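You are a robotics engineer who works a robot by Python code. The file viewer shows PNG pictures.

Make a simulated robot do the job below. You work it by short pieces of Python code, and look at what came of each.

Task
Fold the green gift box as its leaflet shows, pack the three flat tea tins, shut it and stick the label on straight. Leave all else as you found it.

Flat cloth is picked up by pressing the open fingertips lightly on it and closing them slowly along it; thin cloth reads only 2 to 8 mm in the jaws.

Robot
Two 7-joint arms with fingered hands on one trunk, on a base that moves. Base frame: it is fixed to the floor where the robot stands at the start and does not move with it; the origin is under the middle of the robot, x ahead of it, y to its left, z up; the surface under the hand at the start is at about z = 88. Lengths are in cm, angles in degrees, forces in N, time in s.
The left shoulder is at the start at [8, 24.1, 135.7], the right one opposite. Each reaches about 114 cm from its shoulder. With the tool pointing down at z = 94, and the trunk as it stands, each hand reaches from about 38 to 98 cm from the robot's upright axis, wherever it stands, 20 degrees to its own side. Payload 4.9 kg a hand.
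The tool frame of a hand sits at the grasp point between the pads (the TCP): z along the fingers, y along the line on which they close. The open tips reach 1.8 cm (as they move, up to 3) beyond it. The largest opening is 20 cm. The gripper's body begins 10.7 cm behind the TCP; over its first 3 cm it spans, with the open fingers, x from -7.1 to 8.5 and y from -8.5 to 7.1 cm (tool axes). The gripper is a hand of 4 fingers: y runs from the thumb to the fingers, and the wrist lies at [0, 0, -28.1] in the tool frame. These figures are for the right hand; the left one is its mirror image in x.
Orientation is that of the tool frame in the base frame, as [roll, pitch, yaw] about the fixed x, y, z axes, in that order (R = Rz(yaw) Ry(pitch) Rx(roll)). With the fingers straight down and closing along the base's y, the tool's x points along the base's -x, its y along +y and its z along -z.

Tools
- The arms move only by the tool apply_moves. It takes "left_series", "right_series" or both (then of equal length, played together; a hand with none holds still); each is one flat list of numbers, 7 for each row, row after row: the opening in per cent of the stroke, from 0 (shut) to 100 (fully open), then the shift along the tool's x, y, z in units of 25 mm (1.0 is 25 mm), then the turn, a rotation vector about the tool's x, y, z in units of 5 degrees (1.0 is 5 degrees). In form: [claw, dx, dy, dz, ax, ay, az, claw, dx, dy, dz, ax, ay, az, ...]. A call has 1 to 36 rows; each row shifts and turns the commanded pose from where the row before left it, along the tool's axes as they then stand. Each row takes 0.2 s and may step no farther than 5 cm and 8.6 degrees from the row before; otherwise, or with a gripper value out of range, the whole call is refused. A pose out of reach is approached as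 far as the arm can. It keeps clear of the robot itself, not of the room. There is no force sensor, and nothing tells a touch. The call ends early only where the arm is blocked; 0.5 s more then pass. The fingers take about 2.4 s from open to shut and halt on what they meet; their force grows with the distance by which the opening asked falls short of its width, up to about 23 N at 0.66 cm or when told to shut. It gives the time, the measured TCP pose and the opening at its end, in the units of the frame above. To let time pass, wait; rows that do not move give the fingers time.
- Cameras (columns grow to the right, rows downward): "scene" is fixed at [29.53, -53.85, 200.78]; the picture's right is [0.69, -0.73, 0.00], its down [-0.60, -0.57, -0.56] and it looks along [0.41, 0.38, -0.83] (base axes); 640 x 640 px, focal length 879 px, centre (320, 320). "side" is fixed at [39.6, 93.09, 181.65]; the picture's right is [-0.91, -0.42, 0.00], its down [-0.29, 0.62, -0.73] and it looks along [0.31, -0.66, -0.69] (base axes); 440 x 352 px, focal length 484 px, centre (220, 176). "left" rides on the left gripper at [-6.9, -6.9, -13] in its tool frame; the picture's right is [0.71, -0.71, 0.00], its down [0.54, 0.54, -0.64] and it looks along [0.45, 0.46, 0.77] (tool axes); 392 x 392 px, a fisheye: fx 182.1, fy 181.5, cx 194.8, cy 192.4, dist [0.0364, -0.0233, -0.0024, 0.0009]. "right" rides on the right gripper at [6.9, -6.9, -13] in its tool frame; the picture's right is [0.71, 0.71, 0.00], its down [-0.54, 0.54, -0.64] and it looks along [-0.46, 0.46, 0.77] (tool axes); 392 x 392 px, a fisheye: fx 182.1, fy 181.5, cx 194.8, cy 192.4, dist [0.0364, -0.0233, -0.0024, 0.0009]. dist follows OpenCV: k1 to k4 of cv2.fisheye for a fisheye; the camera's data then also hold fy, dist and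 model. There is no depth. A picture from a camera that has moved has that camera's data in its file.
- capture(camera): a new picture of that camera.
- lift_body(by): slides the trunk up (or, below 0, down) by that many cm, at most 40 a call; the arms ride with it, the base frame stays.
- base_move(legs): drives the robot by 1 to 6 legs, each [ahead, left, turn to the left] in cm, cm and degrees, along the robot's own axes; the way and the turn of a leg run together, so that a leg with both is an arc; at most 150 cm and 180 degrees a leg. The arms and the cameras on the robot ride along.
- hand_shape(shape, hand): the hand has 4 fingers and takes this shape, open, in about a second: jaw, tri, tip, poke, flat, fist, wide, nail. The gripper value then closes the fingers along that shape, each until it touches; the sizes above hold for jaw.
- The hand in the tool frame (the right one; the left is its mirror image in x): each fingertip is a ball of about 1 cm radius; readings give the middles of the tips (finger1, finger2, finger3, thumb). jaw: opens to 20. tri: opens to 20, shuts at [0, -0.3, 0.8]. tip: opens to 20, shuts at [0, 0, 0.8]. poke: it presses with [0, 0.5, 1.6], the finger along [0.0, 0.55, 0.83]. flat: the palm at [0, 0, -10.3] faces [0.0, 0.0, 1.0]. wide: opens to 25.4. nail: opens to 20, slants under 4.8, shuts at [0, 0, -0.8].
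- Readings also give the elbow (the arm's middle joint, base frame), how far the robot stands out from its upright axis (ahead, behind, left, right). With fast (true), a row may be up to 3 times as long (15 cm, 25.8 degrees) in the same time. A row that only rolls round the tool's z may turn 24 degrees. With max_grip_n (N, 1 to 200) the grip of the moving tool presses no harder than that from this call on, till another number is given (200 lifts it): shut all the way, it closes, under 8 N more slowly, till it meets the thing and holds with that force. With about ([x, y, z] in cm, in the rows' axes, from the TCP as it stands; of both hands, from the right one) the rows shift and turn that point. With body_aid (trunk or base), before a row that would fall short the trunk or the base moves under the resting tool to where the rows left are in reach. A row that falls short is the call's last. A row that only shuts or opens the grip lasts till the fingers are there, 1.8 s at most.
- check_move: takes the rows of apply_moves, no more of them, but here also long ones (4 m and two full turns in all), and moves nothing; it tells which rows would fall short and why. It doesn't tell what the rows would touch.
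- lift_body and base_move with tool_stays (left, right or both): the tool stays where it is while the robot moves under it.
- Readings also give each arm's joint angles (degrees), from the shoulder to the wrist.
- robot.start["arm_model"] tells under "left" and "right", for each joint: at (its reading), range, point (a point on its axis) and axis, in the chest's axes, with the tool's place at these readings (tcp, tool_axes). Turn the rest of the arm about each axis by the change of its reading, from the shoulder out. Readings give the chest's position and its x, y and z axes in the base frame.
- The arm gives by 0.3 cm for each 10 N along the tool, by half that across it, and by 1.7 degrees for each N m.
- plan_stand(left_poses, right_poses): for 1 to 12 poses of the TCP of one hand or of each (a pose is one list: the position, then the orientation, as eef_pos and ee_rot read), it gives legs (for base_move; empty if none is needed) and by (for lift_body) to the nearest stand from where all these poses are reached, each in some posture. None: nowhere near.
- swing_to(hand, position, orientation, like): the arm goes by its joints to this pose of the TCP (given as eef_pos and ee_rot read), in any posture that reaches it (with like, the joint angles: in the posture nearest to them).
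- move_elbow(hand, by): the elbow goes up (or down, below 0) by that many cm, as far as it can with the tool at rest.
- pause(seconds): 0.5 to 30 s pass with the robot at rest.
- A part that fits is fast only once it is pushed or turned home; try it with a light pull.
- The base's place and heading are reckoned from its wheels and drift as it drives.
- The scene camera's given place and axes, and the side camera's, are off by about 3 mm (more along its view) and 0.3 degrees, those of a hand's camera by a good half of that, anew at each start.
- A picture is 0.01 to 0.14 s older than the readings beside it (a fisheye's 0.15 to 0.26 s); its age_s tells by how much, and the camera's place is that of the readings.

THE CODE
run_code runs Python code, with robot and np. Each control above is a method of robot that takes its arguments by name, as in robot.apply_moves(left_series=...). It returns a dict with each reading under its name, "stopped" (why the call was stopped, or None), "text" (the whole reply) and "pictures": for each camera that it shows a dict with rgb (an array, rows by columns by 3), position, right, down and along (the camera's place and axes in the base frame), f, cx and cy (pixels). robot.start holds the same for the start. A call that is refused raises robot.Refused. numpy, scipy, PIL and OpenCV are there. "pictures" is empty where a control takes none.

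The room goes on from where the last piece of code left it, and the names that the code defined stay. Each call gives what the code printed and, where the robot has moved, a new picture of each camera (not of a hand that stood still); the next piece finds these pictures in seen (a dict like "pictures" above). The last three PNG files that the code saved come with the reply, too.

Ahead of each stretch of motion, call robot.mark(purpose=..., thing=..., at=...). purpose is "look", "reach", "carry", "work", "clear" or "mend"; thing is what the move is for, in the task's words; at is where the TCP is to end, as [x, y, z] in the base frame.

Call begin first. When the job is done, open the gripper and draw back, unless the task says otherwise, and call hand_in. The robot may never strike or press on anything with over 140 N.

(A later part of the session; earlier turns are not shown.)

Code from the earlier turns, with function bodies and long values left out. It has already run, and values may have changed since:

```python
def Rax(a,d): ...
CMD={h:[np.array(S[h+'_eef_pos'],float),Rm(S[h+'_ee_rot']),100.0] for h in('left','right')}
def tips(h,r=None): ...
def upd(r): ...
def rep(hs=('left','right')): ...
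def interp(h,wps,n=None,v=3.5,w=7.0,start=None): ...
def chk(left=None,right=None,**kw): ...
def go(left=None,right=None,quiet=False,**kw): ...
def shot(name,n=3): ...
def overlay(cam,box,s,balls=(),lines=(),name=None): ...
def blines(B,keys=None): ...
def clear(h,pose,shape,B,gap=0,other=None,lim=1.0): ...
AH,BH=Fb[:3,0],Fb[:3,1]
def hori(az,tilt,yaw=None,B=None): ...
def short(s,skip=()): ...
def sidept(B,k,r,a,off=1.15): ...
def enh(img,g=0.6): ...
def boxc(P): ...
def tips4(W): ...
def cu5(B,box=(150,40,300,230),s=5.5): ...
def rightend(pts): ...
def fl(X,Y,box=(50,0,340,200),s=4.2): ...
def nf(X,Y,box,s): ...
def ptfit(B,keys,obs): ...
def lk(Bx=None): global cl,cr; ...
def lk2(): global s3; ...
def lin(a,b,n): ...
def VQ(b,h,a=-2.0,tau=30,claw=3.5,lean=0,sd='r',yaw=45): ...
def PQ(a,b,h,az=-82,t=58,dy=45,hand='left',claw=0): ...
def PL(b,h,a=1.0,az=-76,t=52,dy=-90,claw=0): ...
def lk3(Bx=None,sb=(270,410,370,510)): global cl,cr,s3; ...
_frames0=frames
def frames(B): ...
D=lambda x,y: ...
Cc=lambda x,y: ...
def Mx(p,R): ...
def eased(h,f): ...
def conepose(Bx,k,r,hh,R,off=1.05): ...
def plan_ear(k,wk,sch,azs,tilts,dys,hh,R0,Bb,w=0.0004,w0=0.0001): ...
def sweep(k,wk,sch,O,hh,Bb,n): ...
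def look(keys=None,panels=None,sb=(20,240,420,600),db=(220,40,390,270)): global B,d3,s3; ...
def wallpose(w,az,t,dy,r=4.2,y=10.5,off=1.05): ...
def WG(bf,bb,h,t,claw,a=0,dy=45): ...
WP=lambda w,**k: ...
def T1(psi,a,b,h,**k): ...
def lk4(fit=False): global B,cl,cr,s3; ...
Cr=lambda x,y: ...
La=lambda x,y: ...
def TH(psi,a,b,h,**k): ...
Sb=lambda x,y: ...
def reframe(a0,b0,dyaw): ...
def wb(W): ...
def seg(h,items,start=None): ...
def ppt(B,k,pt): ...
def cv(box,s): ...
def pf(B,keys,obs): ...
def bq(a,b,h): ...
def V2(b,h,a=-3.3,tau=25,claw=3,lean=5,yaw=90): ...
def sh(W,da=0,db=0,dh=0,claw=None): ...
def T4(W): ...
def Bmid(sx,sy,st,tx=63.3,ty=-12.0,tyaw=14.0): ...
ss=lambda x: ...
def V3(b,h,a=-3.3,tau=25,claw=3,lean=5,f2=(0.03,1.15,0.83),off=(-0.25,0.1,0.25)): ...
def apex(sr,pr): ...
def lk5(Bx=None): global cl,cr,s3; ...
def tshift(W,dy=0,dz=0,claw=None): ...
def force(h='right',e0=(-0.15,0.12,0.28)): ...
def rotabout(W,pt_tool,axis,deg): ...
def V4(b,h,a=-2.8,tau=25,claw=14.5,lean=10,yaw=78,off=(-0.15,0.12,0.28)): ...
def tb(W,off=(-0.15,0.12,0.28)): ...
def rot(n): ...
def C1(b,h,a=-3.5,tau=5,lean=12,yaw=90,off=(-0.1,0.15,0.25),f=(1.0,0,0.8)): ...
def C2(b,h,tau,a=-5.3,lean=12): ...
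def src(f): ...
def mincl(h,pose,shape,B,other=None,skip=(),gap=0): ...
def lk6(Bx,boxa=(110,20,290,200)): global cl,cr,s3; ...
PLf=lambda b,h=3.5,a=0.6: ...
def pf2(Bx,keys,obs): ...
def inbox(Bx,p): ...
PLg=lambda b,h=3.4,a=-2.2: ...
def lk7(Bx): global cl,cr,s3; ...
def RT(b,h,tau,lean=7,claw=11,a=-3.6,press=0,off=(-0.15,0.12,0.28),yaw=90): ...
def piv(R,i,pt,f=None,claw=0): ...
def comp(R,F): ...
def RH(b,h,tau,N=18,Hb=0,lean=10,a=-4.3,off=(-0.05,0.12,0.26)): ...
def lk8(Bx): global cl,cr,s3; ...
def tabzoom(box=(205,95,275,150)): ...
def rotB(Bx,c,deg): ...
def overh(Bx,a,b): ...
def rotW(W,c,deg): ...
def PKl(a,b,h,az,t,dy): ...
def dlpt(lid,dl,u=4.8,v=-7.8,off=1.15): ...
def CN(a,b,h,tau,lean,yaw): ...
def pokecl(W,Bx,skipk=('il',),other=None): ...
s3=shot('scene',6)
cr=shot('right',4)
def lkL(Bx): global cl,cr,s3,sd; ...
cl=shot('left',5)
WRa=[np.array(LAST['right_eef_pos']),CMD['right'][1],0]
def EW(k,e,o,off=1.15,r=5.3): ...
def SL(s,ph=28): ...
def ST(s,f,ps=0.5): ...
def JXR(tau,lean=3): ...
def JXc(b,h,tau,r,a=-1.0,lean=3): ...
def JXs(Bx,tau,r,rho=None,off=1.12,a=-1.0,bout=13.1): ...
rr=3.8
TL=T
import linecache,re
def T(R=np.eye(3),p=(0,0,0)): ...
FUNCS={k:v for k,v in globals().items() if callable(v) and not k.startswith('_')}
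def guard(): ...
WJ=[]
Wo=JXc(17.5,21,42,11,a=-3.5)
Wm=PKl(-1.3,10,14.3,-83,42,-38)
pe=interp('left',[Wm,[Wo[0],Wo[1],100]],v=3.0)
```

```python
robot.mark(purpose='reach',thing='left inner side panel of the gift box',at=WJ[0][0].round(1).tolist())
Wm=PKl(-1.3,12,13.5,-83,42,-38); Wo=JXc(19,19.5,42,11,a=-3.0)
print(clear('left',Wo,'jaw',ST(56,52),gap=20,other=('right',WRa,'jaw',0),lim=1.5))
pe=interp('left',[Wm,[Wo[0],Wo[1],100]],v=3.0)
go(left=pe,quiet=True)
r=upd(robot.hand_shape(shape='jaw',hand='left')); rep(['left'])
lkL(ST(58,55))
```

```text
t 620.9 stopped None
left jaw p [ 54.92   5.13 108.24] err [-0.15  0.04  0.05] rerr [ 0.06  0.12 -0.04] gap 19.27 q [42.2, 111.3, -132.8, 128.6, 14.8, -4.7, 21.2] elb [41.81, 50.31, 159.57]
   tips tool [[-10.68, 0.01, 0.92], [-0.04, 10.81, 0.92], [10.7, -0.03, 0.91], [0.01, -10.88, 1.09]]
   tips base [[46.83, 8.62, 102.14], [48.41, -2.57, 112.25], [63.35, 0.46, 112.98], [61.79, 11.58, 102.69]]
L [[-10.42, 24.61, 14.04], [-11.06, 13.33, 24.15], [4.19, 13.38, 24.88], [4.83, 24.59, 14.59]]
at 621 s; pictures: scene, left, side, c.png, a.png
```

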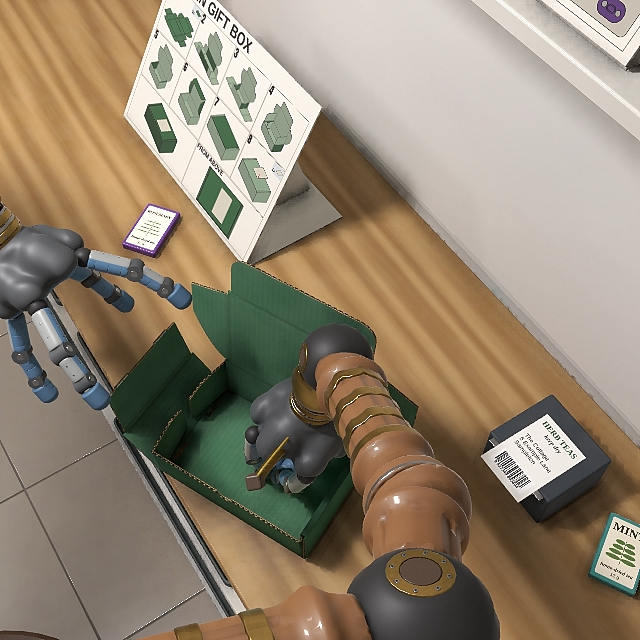

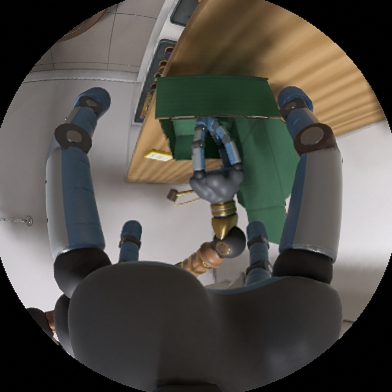

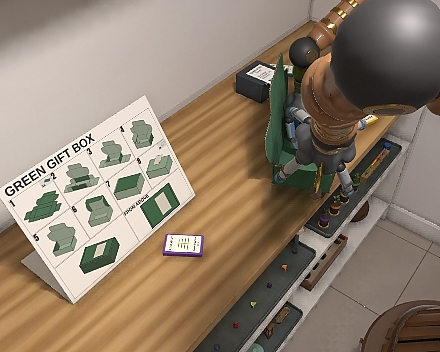

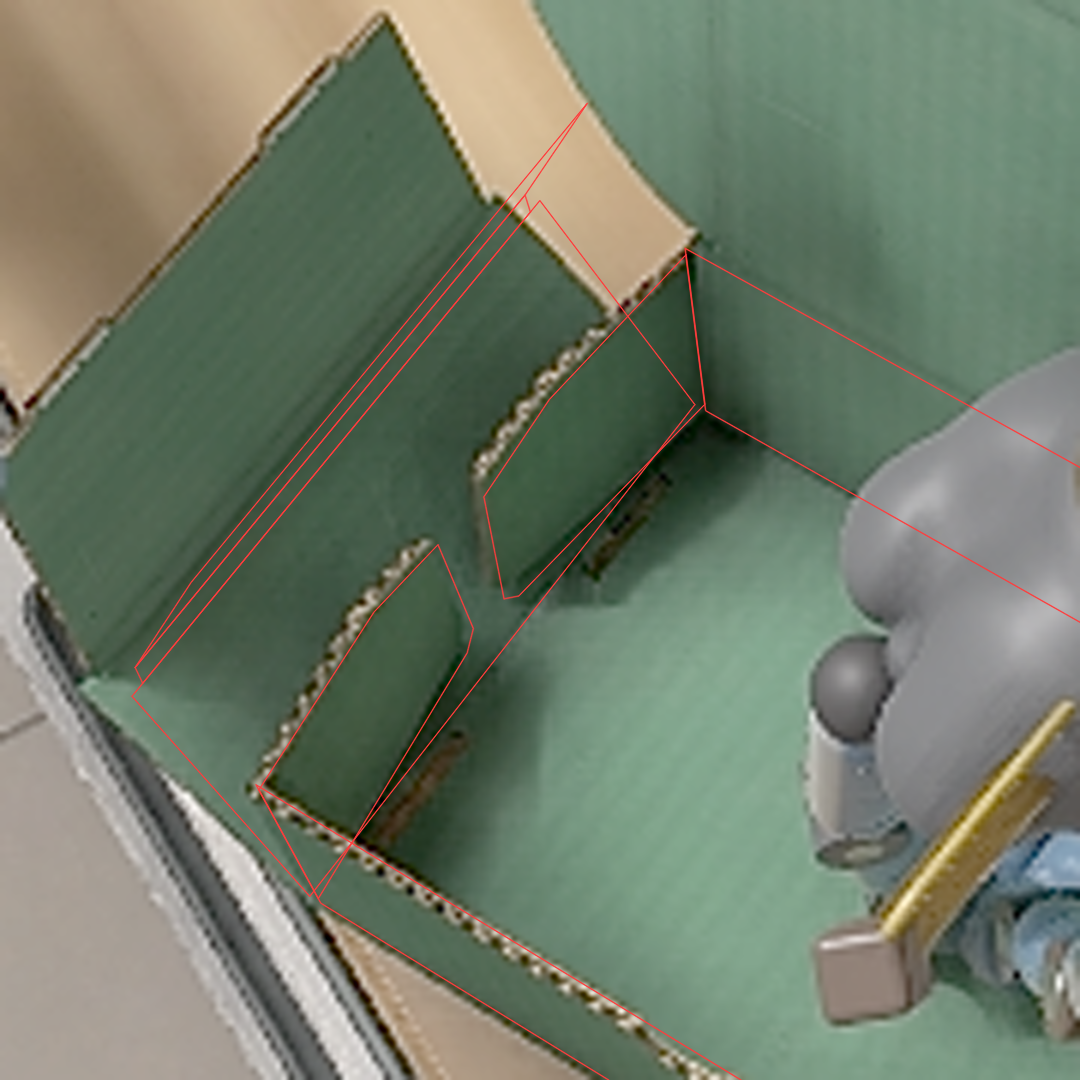

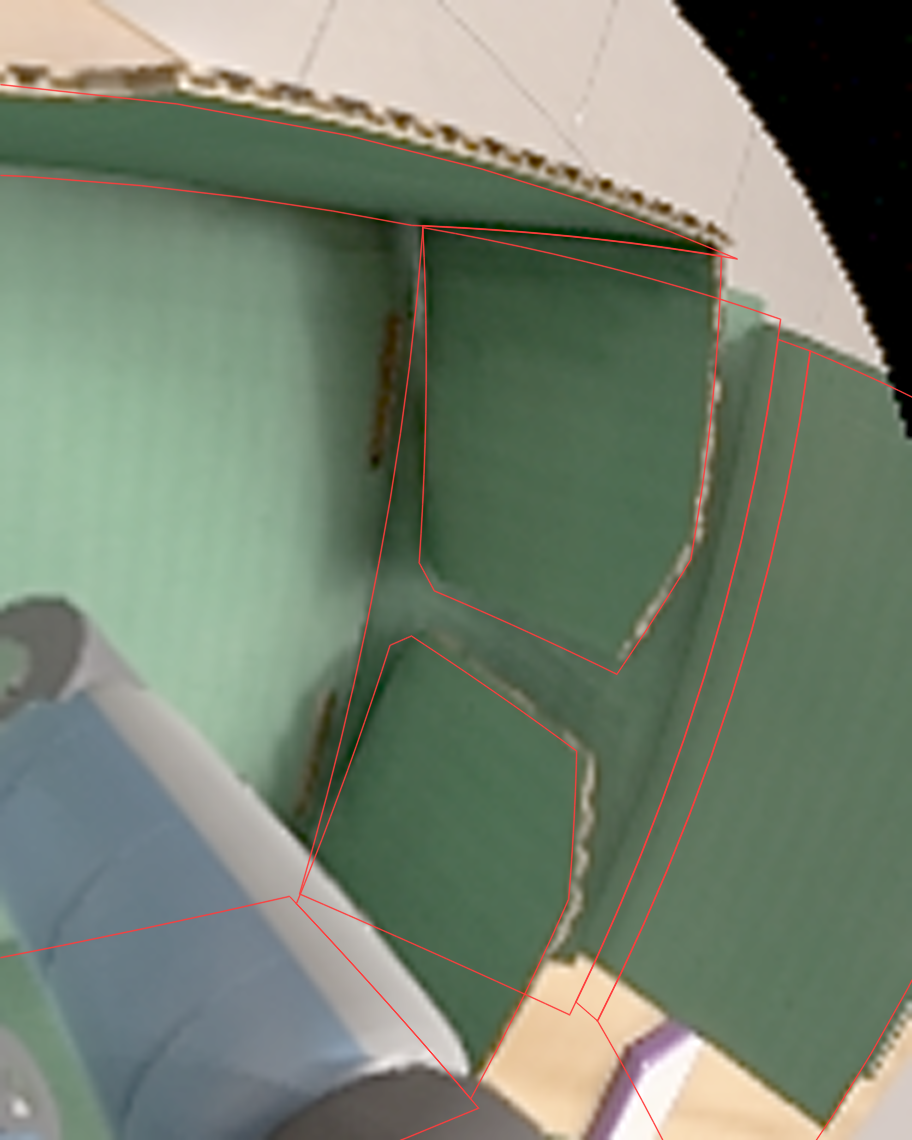

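```python
cs=cv((110,320,290,500),6)
Bq=pf2(ST(45,30),['sl','pl','il'],[(s3,'il',(7.08,7.1),'B',cs(385,15)),(s3,'sl',(7.28,7.68),'B',cs(497,197)),(s3,'sl',(7.28,7.68),'F',cs(82,682))])
TL=[(45,30,50,4.3,2.4),(60,36,46,4.2,1.12),(75,46,41,3.9,1.12),(87,60,35,3.5,1.12),(90.5,75,30,None,1.12),(90,90,25,None,1.12),(90,105,19,None,1.12),(90,120,14,None,1.12),(90,135,10,None,1.12),(90,147,7,None,1.12),(90,154,6,None,1.12),(90,156.5,5,None,1.12)]
WJ=[]
for s,f,tau,rho,off in TL:
    Bx=ST(s,f); W,rho=JXs(Bx,tau,rr,rho,off,bout=13.15); WJ.append(W)
    print(s,f,tau,round(rho,1),np.array([boxc(p) for p in tips4(W)])[[0,2]].round(1).tolist(),short(clear('left',W,'jaw',Bx,gap=(rr-1)*2,other=('right',WRa,'jaw',0),lim=0.3),('tip/il',)))
W1=JXc(25,17,46,rr,a=-2.0)
pe=interp('left',[W1,WJ[0]],start=[CMD['left'][0],CMD['left'][1],28],n=11)
for i,w in enumerate(pe):
    g=max(5.6,20-max(0,i-1)*0.2*20/2.4); s=clear('left',w,'jaw',ST(45,30),gap=round(g,1),lim=1.0)
    if s: print(i,g,s)
r=chk(left=pe+interp('left',WJ[1:],start=WJ[0],v=2.5))
```

```text
{'sl': 42.11, 'pl': -4.11, 'il': 43.91} [[0.0, 0.0], [-0.6, 0.4], [1.0, 1.1]]
45 30 50 4.3 [[1.6, 20.8, 9.4], [-3.6, 24.2, 5.0]] 
60 36 46 4.2 [[1.6, 16.3, 11.4], [-3.6, 20.0, 7.3]] 
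75 46 41 3.9 [[1.6, 12.6, 11.8], [-3.6, 16.6, 8.0]] 
87 60 35 3.5 [[1.6, 9.6, 10.9], [-3.6, 14.0, 7.5]] 
90.5 75 30 3.2 [[1.6, 8.5, 9.8], [-3.6, 13.1, 6.9]] f1_tip/sl:0.2 th_tip/sl:0.2 f1_tip/pl:0.2 th_tip/pl:0.2
90 90 25 3.1 [[1.6, 8.2, 9.0], [-3.6, 13.1, 6.5]] f1_tip/sl:0.1 th_tip/sl:0.1 th_tip/pl:0.2
90 105 19 3.1 [[1.6, 8.0, 8.1], [-3.6, 13.1, 6.1]] f1_tip/sl:0.1 th_tip/sl:0.1
90 120 14 3.2 [[1.7, 7.9, 7.1], [-3.6, 13.1, 5.5]] f1_tip/sl:0.1 th_tip/sl:0.1
90 135 10 3.6 [[1.7, 7.9, 5.9], [-3.7, 13.2, 4.7]] f1_tip/sl:0.1 th_tip/sl:0.1
90 147 7 4.4 [[1.7, 7.8, 4.5], [-3.7, 13.1, 3.5]] f1/sl:0.3 f1_tip/sl:0.1 th/sl:0.3 th_tip/sl:0.1
90 154 6 5.4 [[1.7, 7.8, 3.2], [-3.7, 13.1, 2.3]] f1/sl:0.2 f1_tip/sl:0.1 th/sl:0.2 th_tip/sl:0.1
90 156.5 5 5.9 [[1.7, 7.8, 2.6], [-3.7, 13.2, 1.8]] f1/sl:0.2 f1_tip/sl:0.1 th/sl:0.2 th_tip/sl:0.1 body/OTHER:0.2
every row is in reach
left fingertips at the last pose, as now bent (base frame): [[49.6, 2.7, 89.3], [52.6, -12.4, 90.7], [67.7, -9.4, 91.5], [64.9, 5.8, 90.1]]
at 621 s; pictures: scene, side
```

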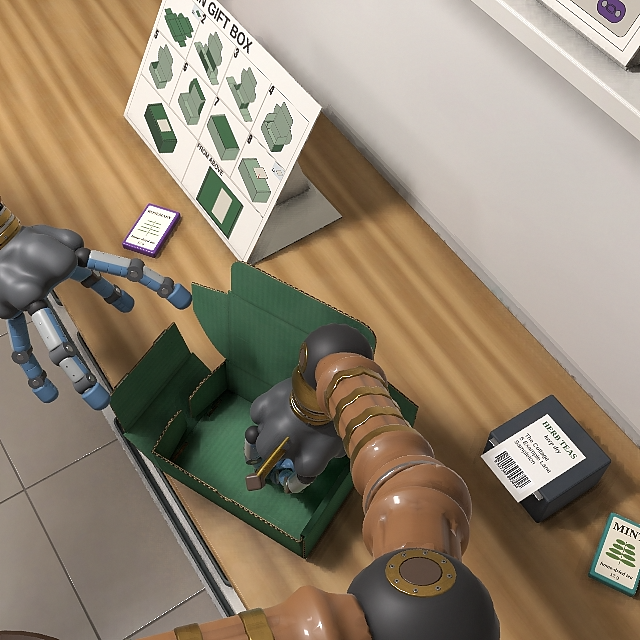

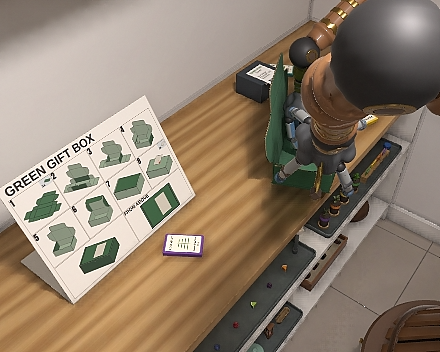

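```python
go(left=pe)
print([boxc(p).round(2).tolist() for p in tips('left')])
```

```text
t 623.8 stopped None
left jaw p [55.96  9.   95.93] err [-0.36 -0.02  0.07] rerr [-0.05  0.03 -0.27] gap 6.02 q [51.3, 89.9, -136.9, 114.6, 4.2, 3.2, 10.1] elb [38.23, 57.1, 142.72]
   tips tool [[-3.62, 0.01, 0.73], [0.02, 3.47, 0.72], [3.63, -0.03, 0.7], [-0.04, -4.12, 0.8]]
   tips base [[53.36, 9.59, 93.38], [53.9, 6.42, 97.23], [58.84, 7.35, 97.56], [58.69, 10.83, 93.31]]
[[-3.82, 24.29, 5.28], [-3.91, 21.07, 9.13], [1.11, 21.02, 9.46], [1.64, 24.46, 5.21]]
at 624 s; pictures: scene, left, side
```

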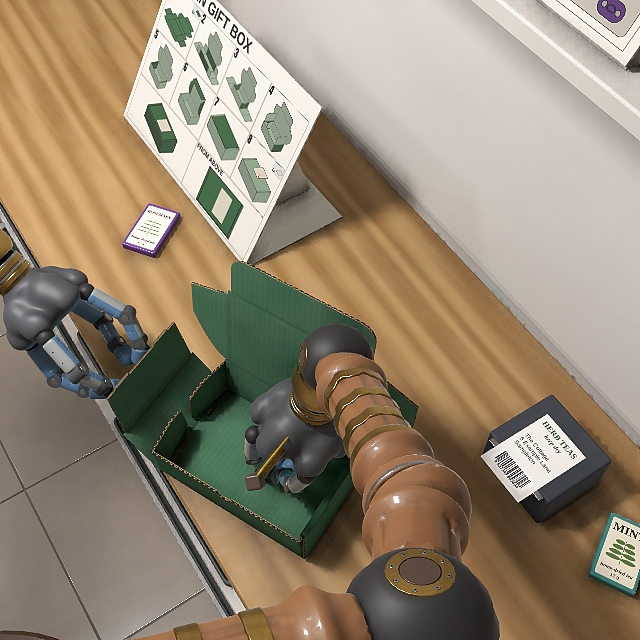

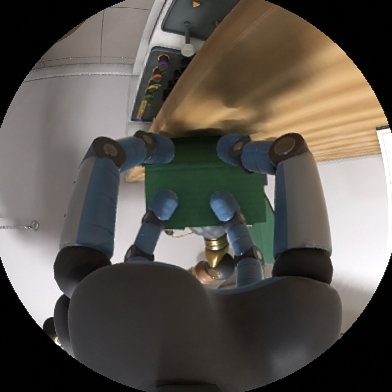

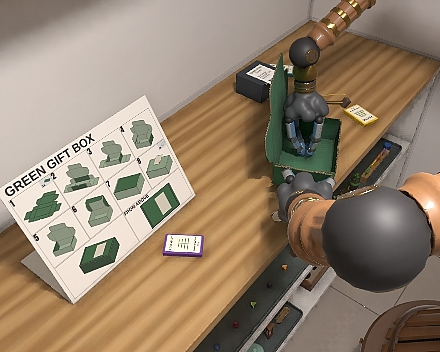

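```python
pj=interp('left',WJ[1:8],v=1.7,w=6)
robot.mark(purpose='work',thing='left inner side panel of the gift box',at=WJ[-1][0].round(1).tolist())
go(left=pj); print(force('right',(0,0.1,0.2)))
lkL(ST(90,120,0.35))
```

```text
t 627.0 stopped None
left jaw p [58.61 -3.27 95.48] err [-0.13 -0.1   0.24] rerr [-0.2   0.12 -0.09] gap 5.62 q [4.7, 109.6, -146.4, 109.0, 78.8, -19.1, -17.8] elb [51.46, 25.29, 157.54]
   tips tool [[-3.86, -0.1, 0.77], [0.12, 3.78, 0.82], [3.75, -0.01, 0.82], [-0.01, -3.82, 0.79]]
   tips base [[55.58, -1.29, 93.92], [56.64, -6.59, 95.23], [61.76, -5.46, 95.46], [60.85, -0.35, 94.19]]
[ -2. -18. -26.]
L [[-3.77, 13.18, 5.82], [-3.77, 7.78, 7.13], [1.47, 7.88, 7.36], [1.57, 13.08, 6.09]]
at 627 s; pictures: scene, left, side, c.png, a.png
```

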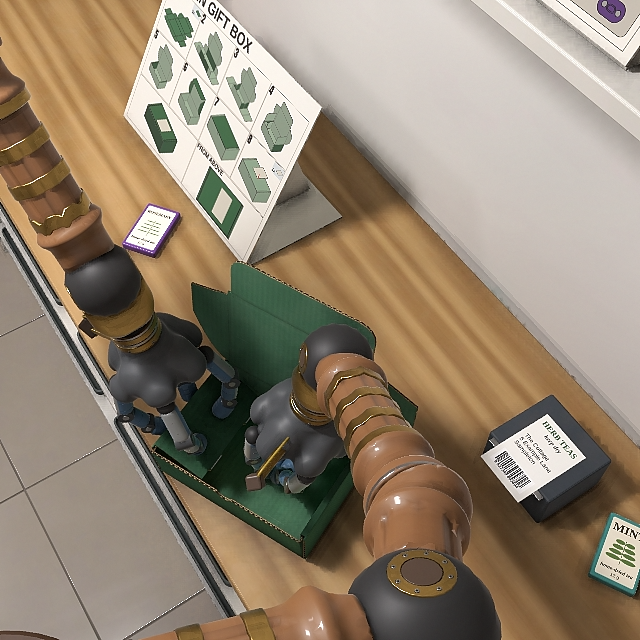

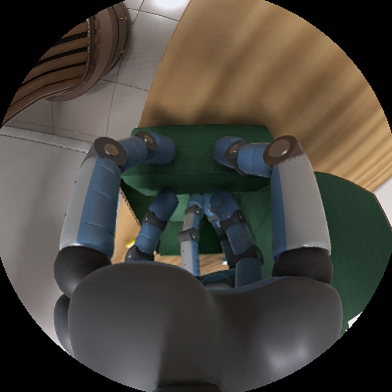

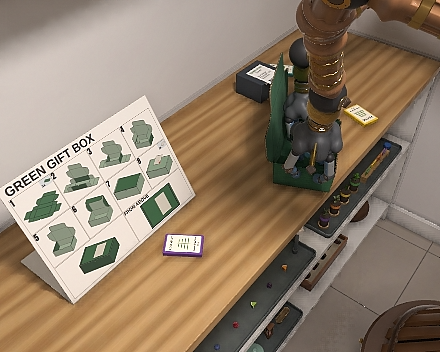

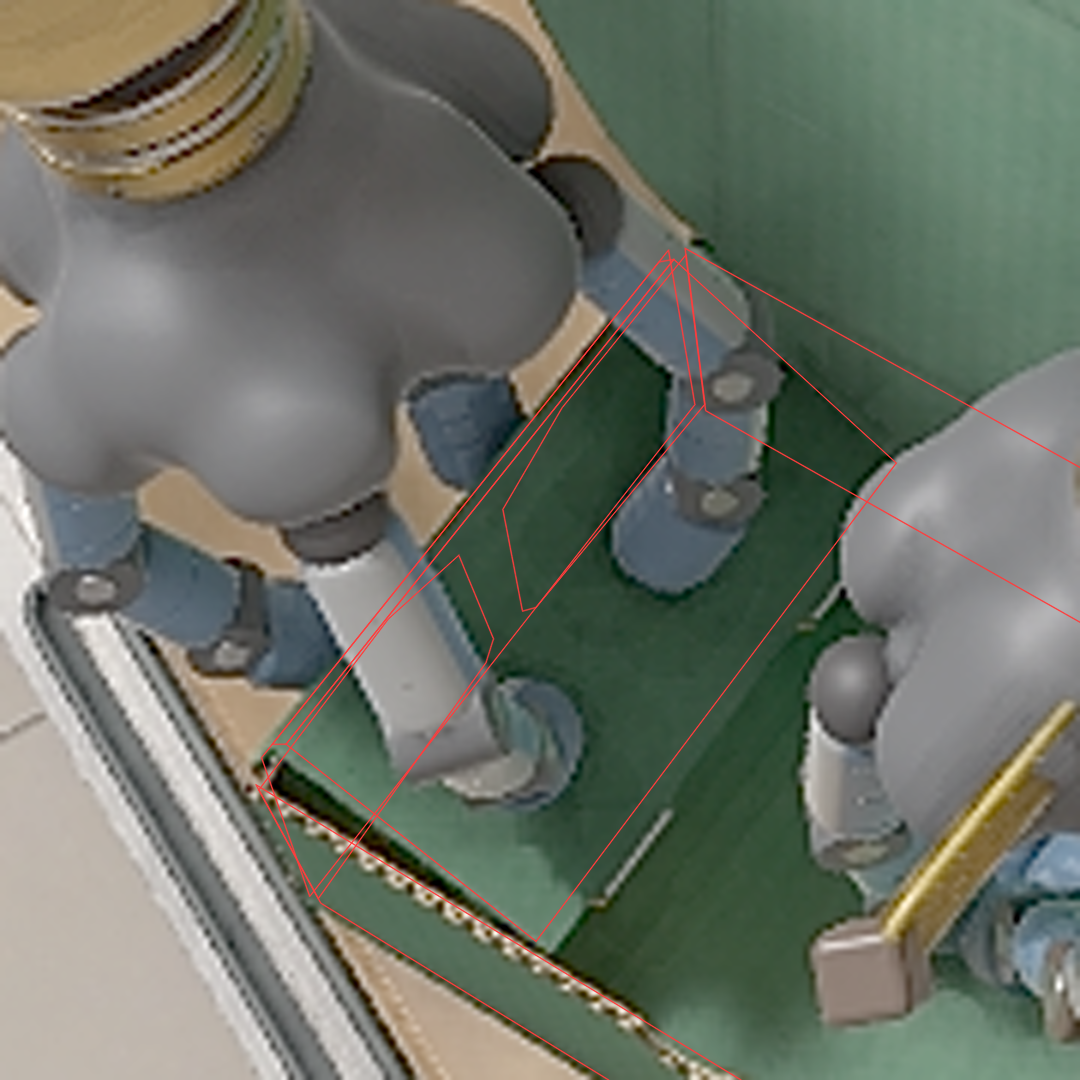

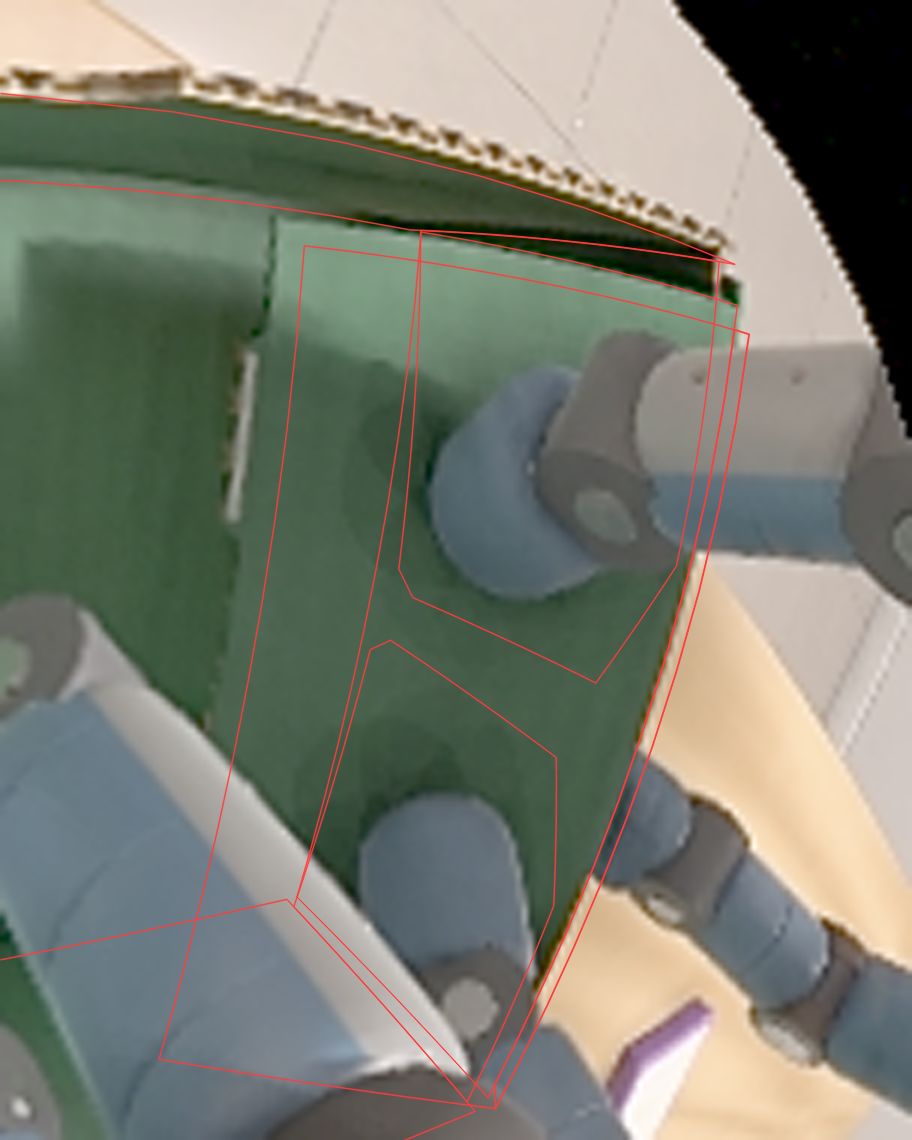

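```python
pj=interp('left',WJ[8:],v=1.2,w=5); r=chk(left=pj)
go(left=pj); print(force('right',(0,0.1,0.2)))
lkL(ST(90,156,0.42))
```

```text
every row is in reach
left fingertips at the last pose, as now bent (base frame): [[55.6, -1.2, 90.0], [56.7, -6.6, 90.5], [61.8, -5.4, 90.8], [60.8, -0.2, 90.3]]
t 629.3 stopped None
left jaw p [58.57 -3.34 91.22] err [-0.2  -0.    0.05] rerr [ 0.04  0.04 -0.02] gap 5.51 q [3.5, 102.3, -141.6, 102.4, 86.6, -33.5, -26.8] elb [52.45, 24.49, 151.99]
   tips tool [[-3.78, 0.0, 0.75], [-0.05, 3.88, 0.81], [3.75, -0.01, 0.82], [-0.01, -3.82, 0.79]]
   tips base [[55.49, -1.3, 90.1], [56.42, -6.59, 90.5], [61.73, -5.47, 90.77], [60.75, -0.23, 90.34]]
[ -1. -18. -26.]
L [[-3.86, 13.19, 2.0], [-3.99, 7.82, 2.4], [1.44, 7.88, 2.67], [1.5, 13.22, 2.24]]
at 629 s; pictures: scene, left, side, c.png, a.png
```

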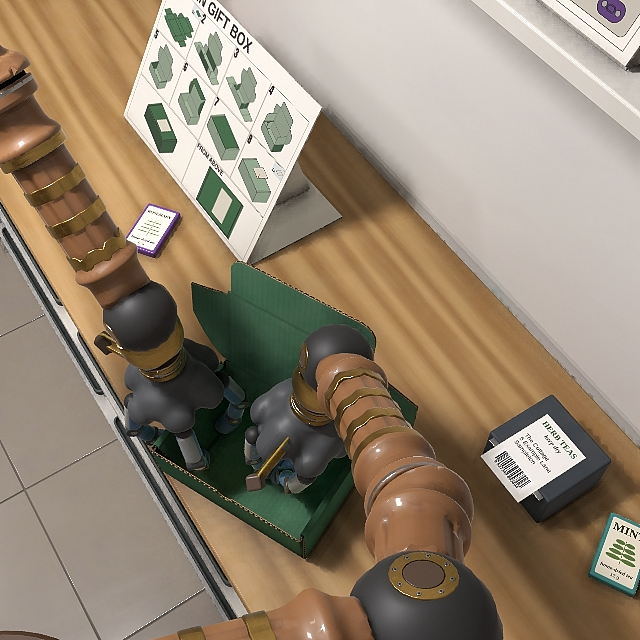

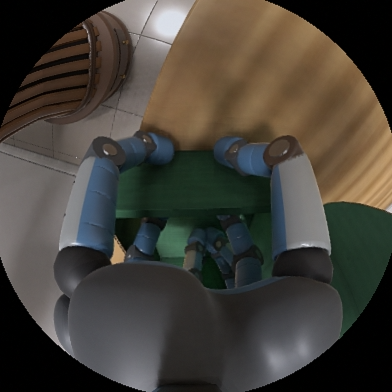

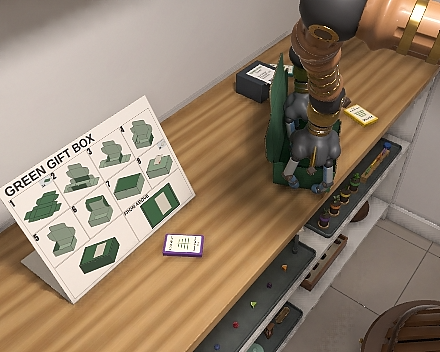

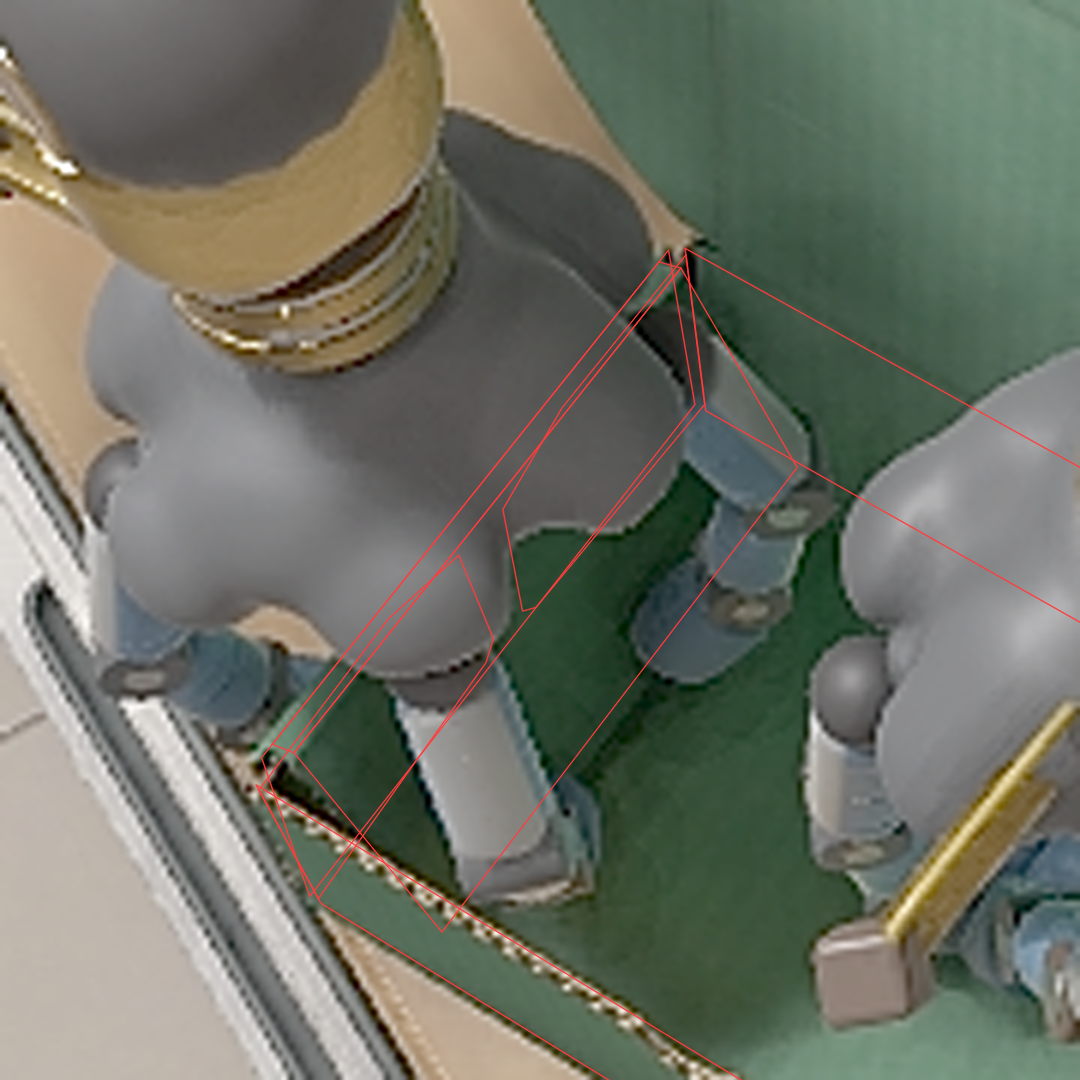

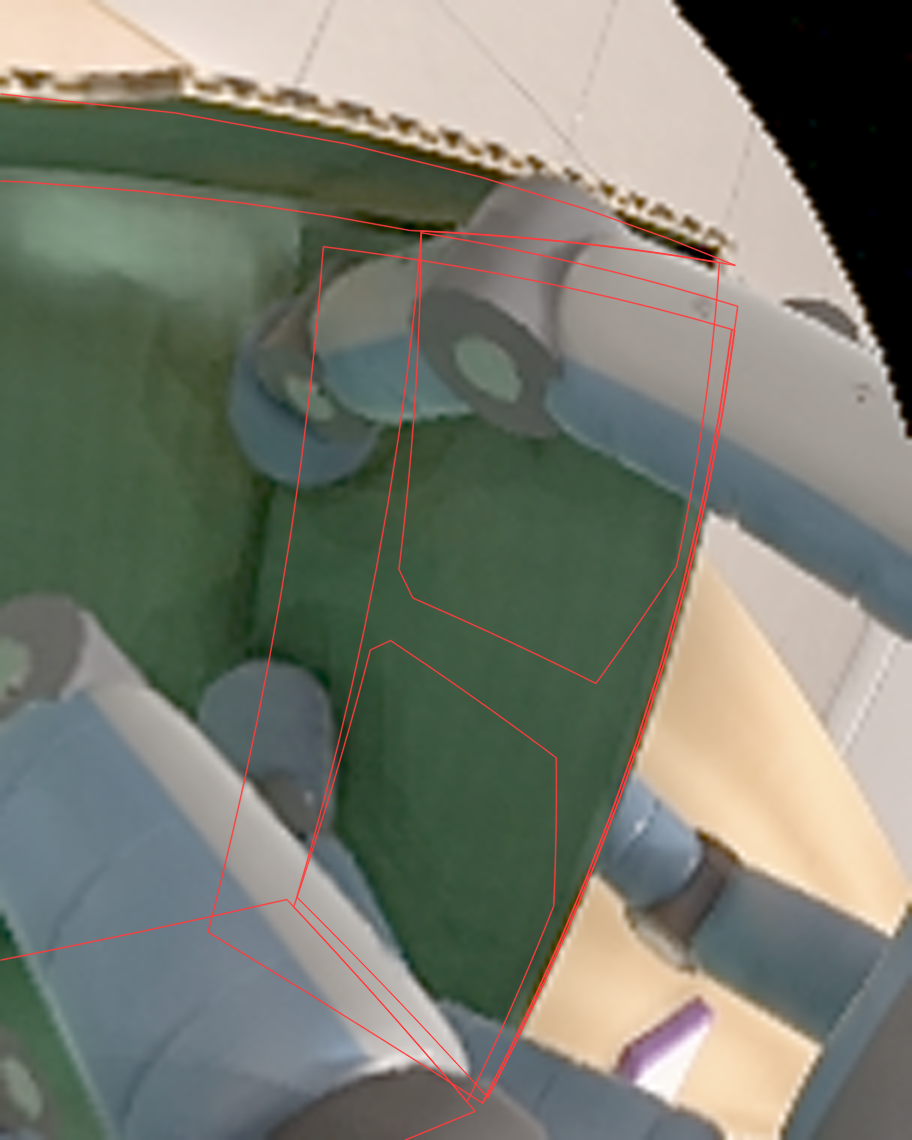

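```python
def JPn(r,h=2.3,tau=4,bout=13.05,a=-0.7): return JXc(bout-r*0.7071,h,tau,r,a)
pj=[]
for r_,tau,a in ((3.5,5,-0.95),(3.2,5,-0.9),(2.9,4.5,-0.8),(2.6,4,-0.7)): pj+=[JPn(r_,tau=tau,a=a)]*2
go(left=pj+[pj[-1]]*2); print(force('right',(0,0.1,0.2)))
def lkM(Bx):
    global s3,cr,cl
    s3=shot('scene',6); cr=shot('right',8); cl=shot('left',5)
    print('L',[boxc(p).round(2).tolist() for p in tips('left')])
    ks=('front','back','sl','pl','il')
    overlay(dict(s3,rgb=enh(s3['rgb'],0.5)),(130,340,270,490),7,lines=blines(Bx,ks),name='c.png')
    im=cr['rgb'][80:240,260:380].astype(float); im=np.clip(im/np.percentile(im[20:,:70],99.5,axis=(0,1)),0,1)**0.7*255
    overlay(dict(cr,rgb=np.pad(im.astype(np.uint8),((80,152),(260,12),(0,0)))),(260,80,380,240),7,lines=[],name='a.png')
lkM(ST(90,172,0.42))
```

```text
t 631.8 stopped None
left jaw p [58.86 -2.52 91.06] err [-0.07  0.06 -0.14] rerr [0.36 0.18 0.21] gap 3.8 q [8.6, 97.4, -135.3, 101.7, 82.9, -41.3, -28.8] elb [52.86, 27.77, 148.93]
   tips tool [[-1.6, -0.21, 0.18], [0.07, 1.5, 0.12], [1.38, 0.1, 0.14], [-0.04, -1.84, 0.24]]
   tips base [[57.66, -1.47, 90.75], [58.09, -3.81, 90.96], [59.96, -3.37, 91.03], [59.86, -0.98, 90.8]]
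[  0.  -9. -23.]
L [[-1.77, 12.6, 2.65], [-1.8, 10.22, 2.86], [0.11, 10.28, 2.93], [0.48, 12.65, 2.7]]
at 632 s; pictures: scene, left, side, c.png, a.png
```

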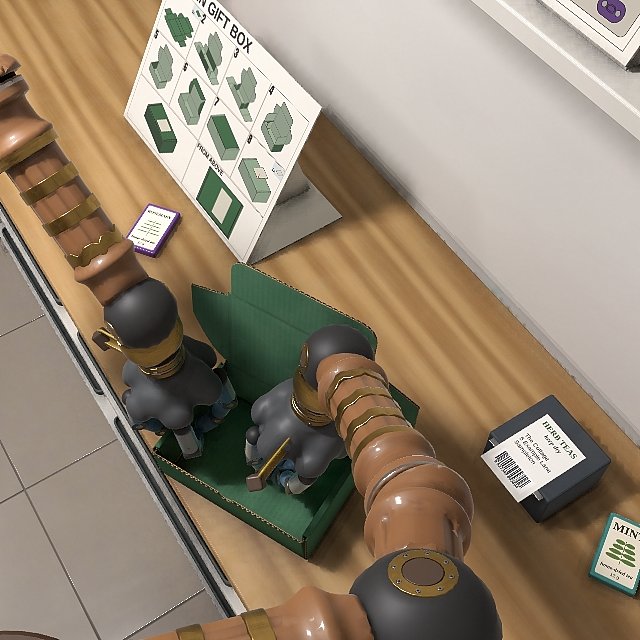

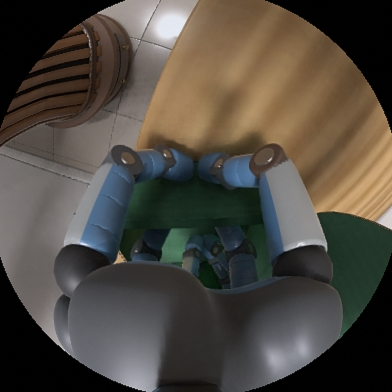

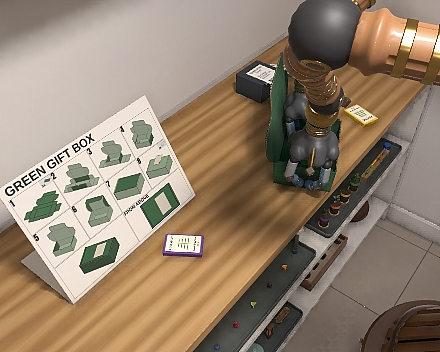

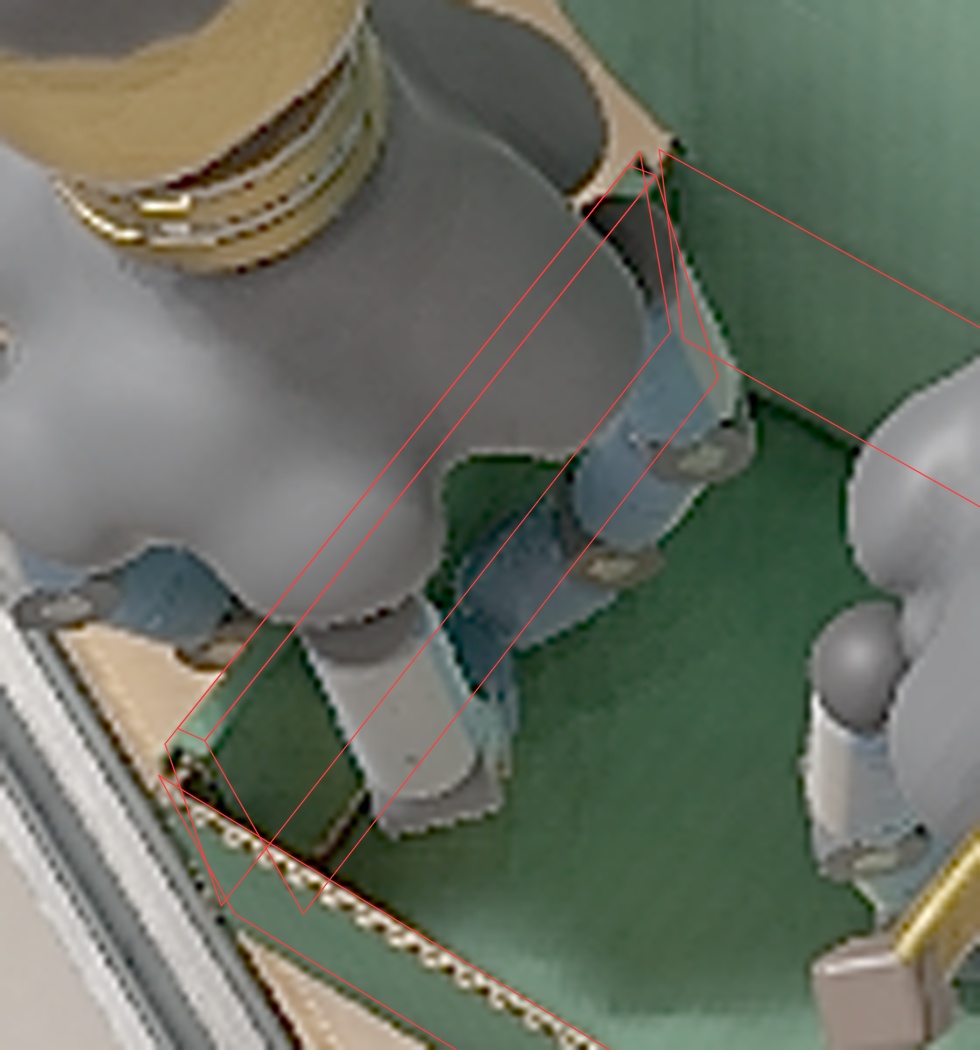

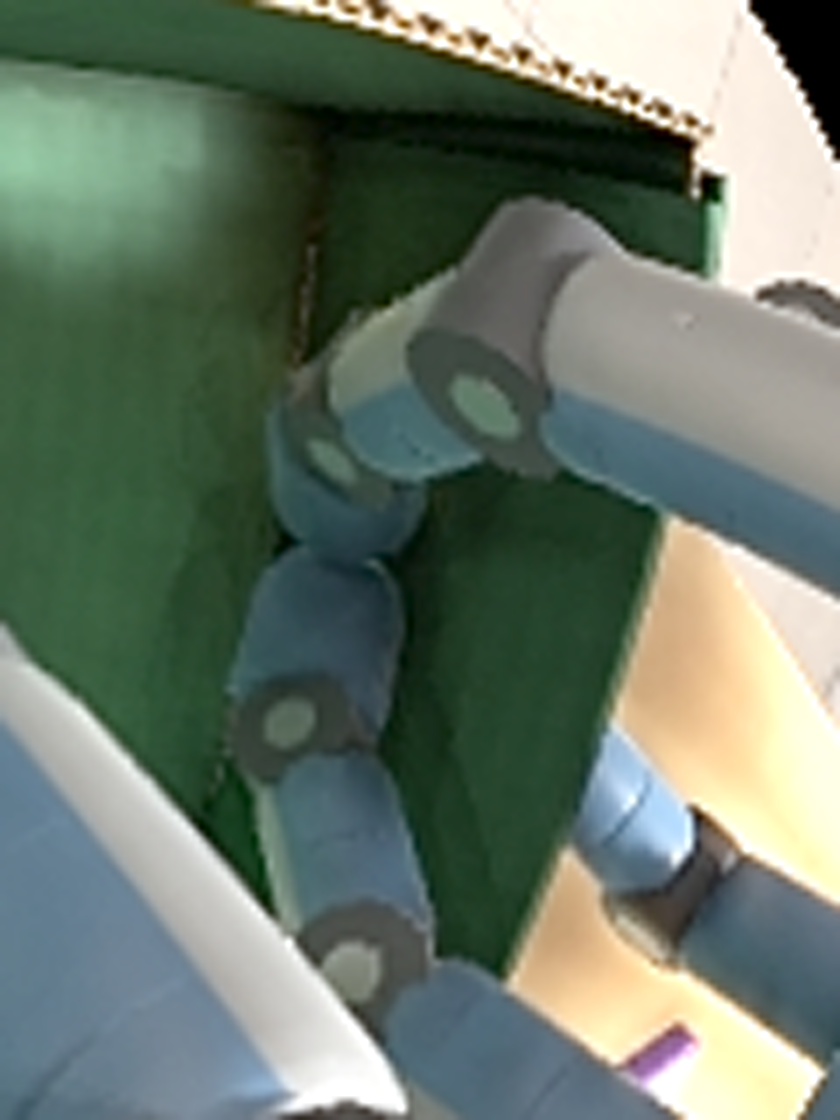

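```python
cr=shot('right',16); s3=shot('scene',14)
def zoom(cam,box,s,name,g=0.6,pc=99.5,lines=()):
    im=cam['rgb'].astype(float); m=np.percentile(im[box[1]:box[3],box[0]:box[2]],pc); im=(np.clip(im/m,0,1)**g*255).astype(np.uint8)
    overlay(dict(cam,rgb=im),box,s,lines=lines,name=name)
zoom(cr,(285,85,330,140),20,'a.png',pc=90)
zoom(s3,(145,435,195,480),20,'b.png',pc=70)
cl=shot('left',8); zoom(cl,(100,150,300,260),5,'c.png',pc=60,lines=blines(ST(90,180,0.5),('sl','pl')))
```

```text
at 632 s; pictures: a.png, b.png, c.png
```

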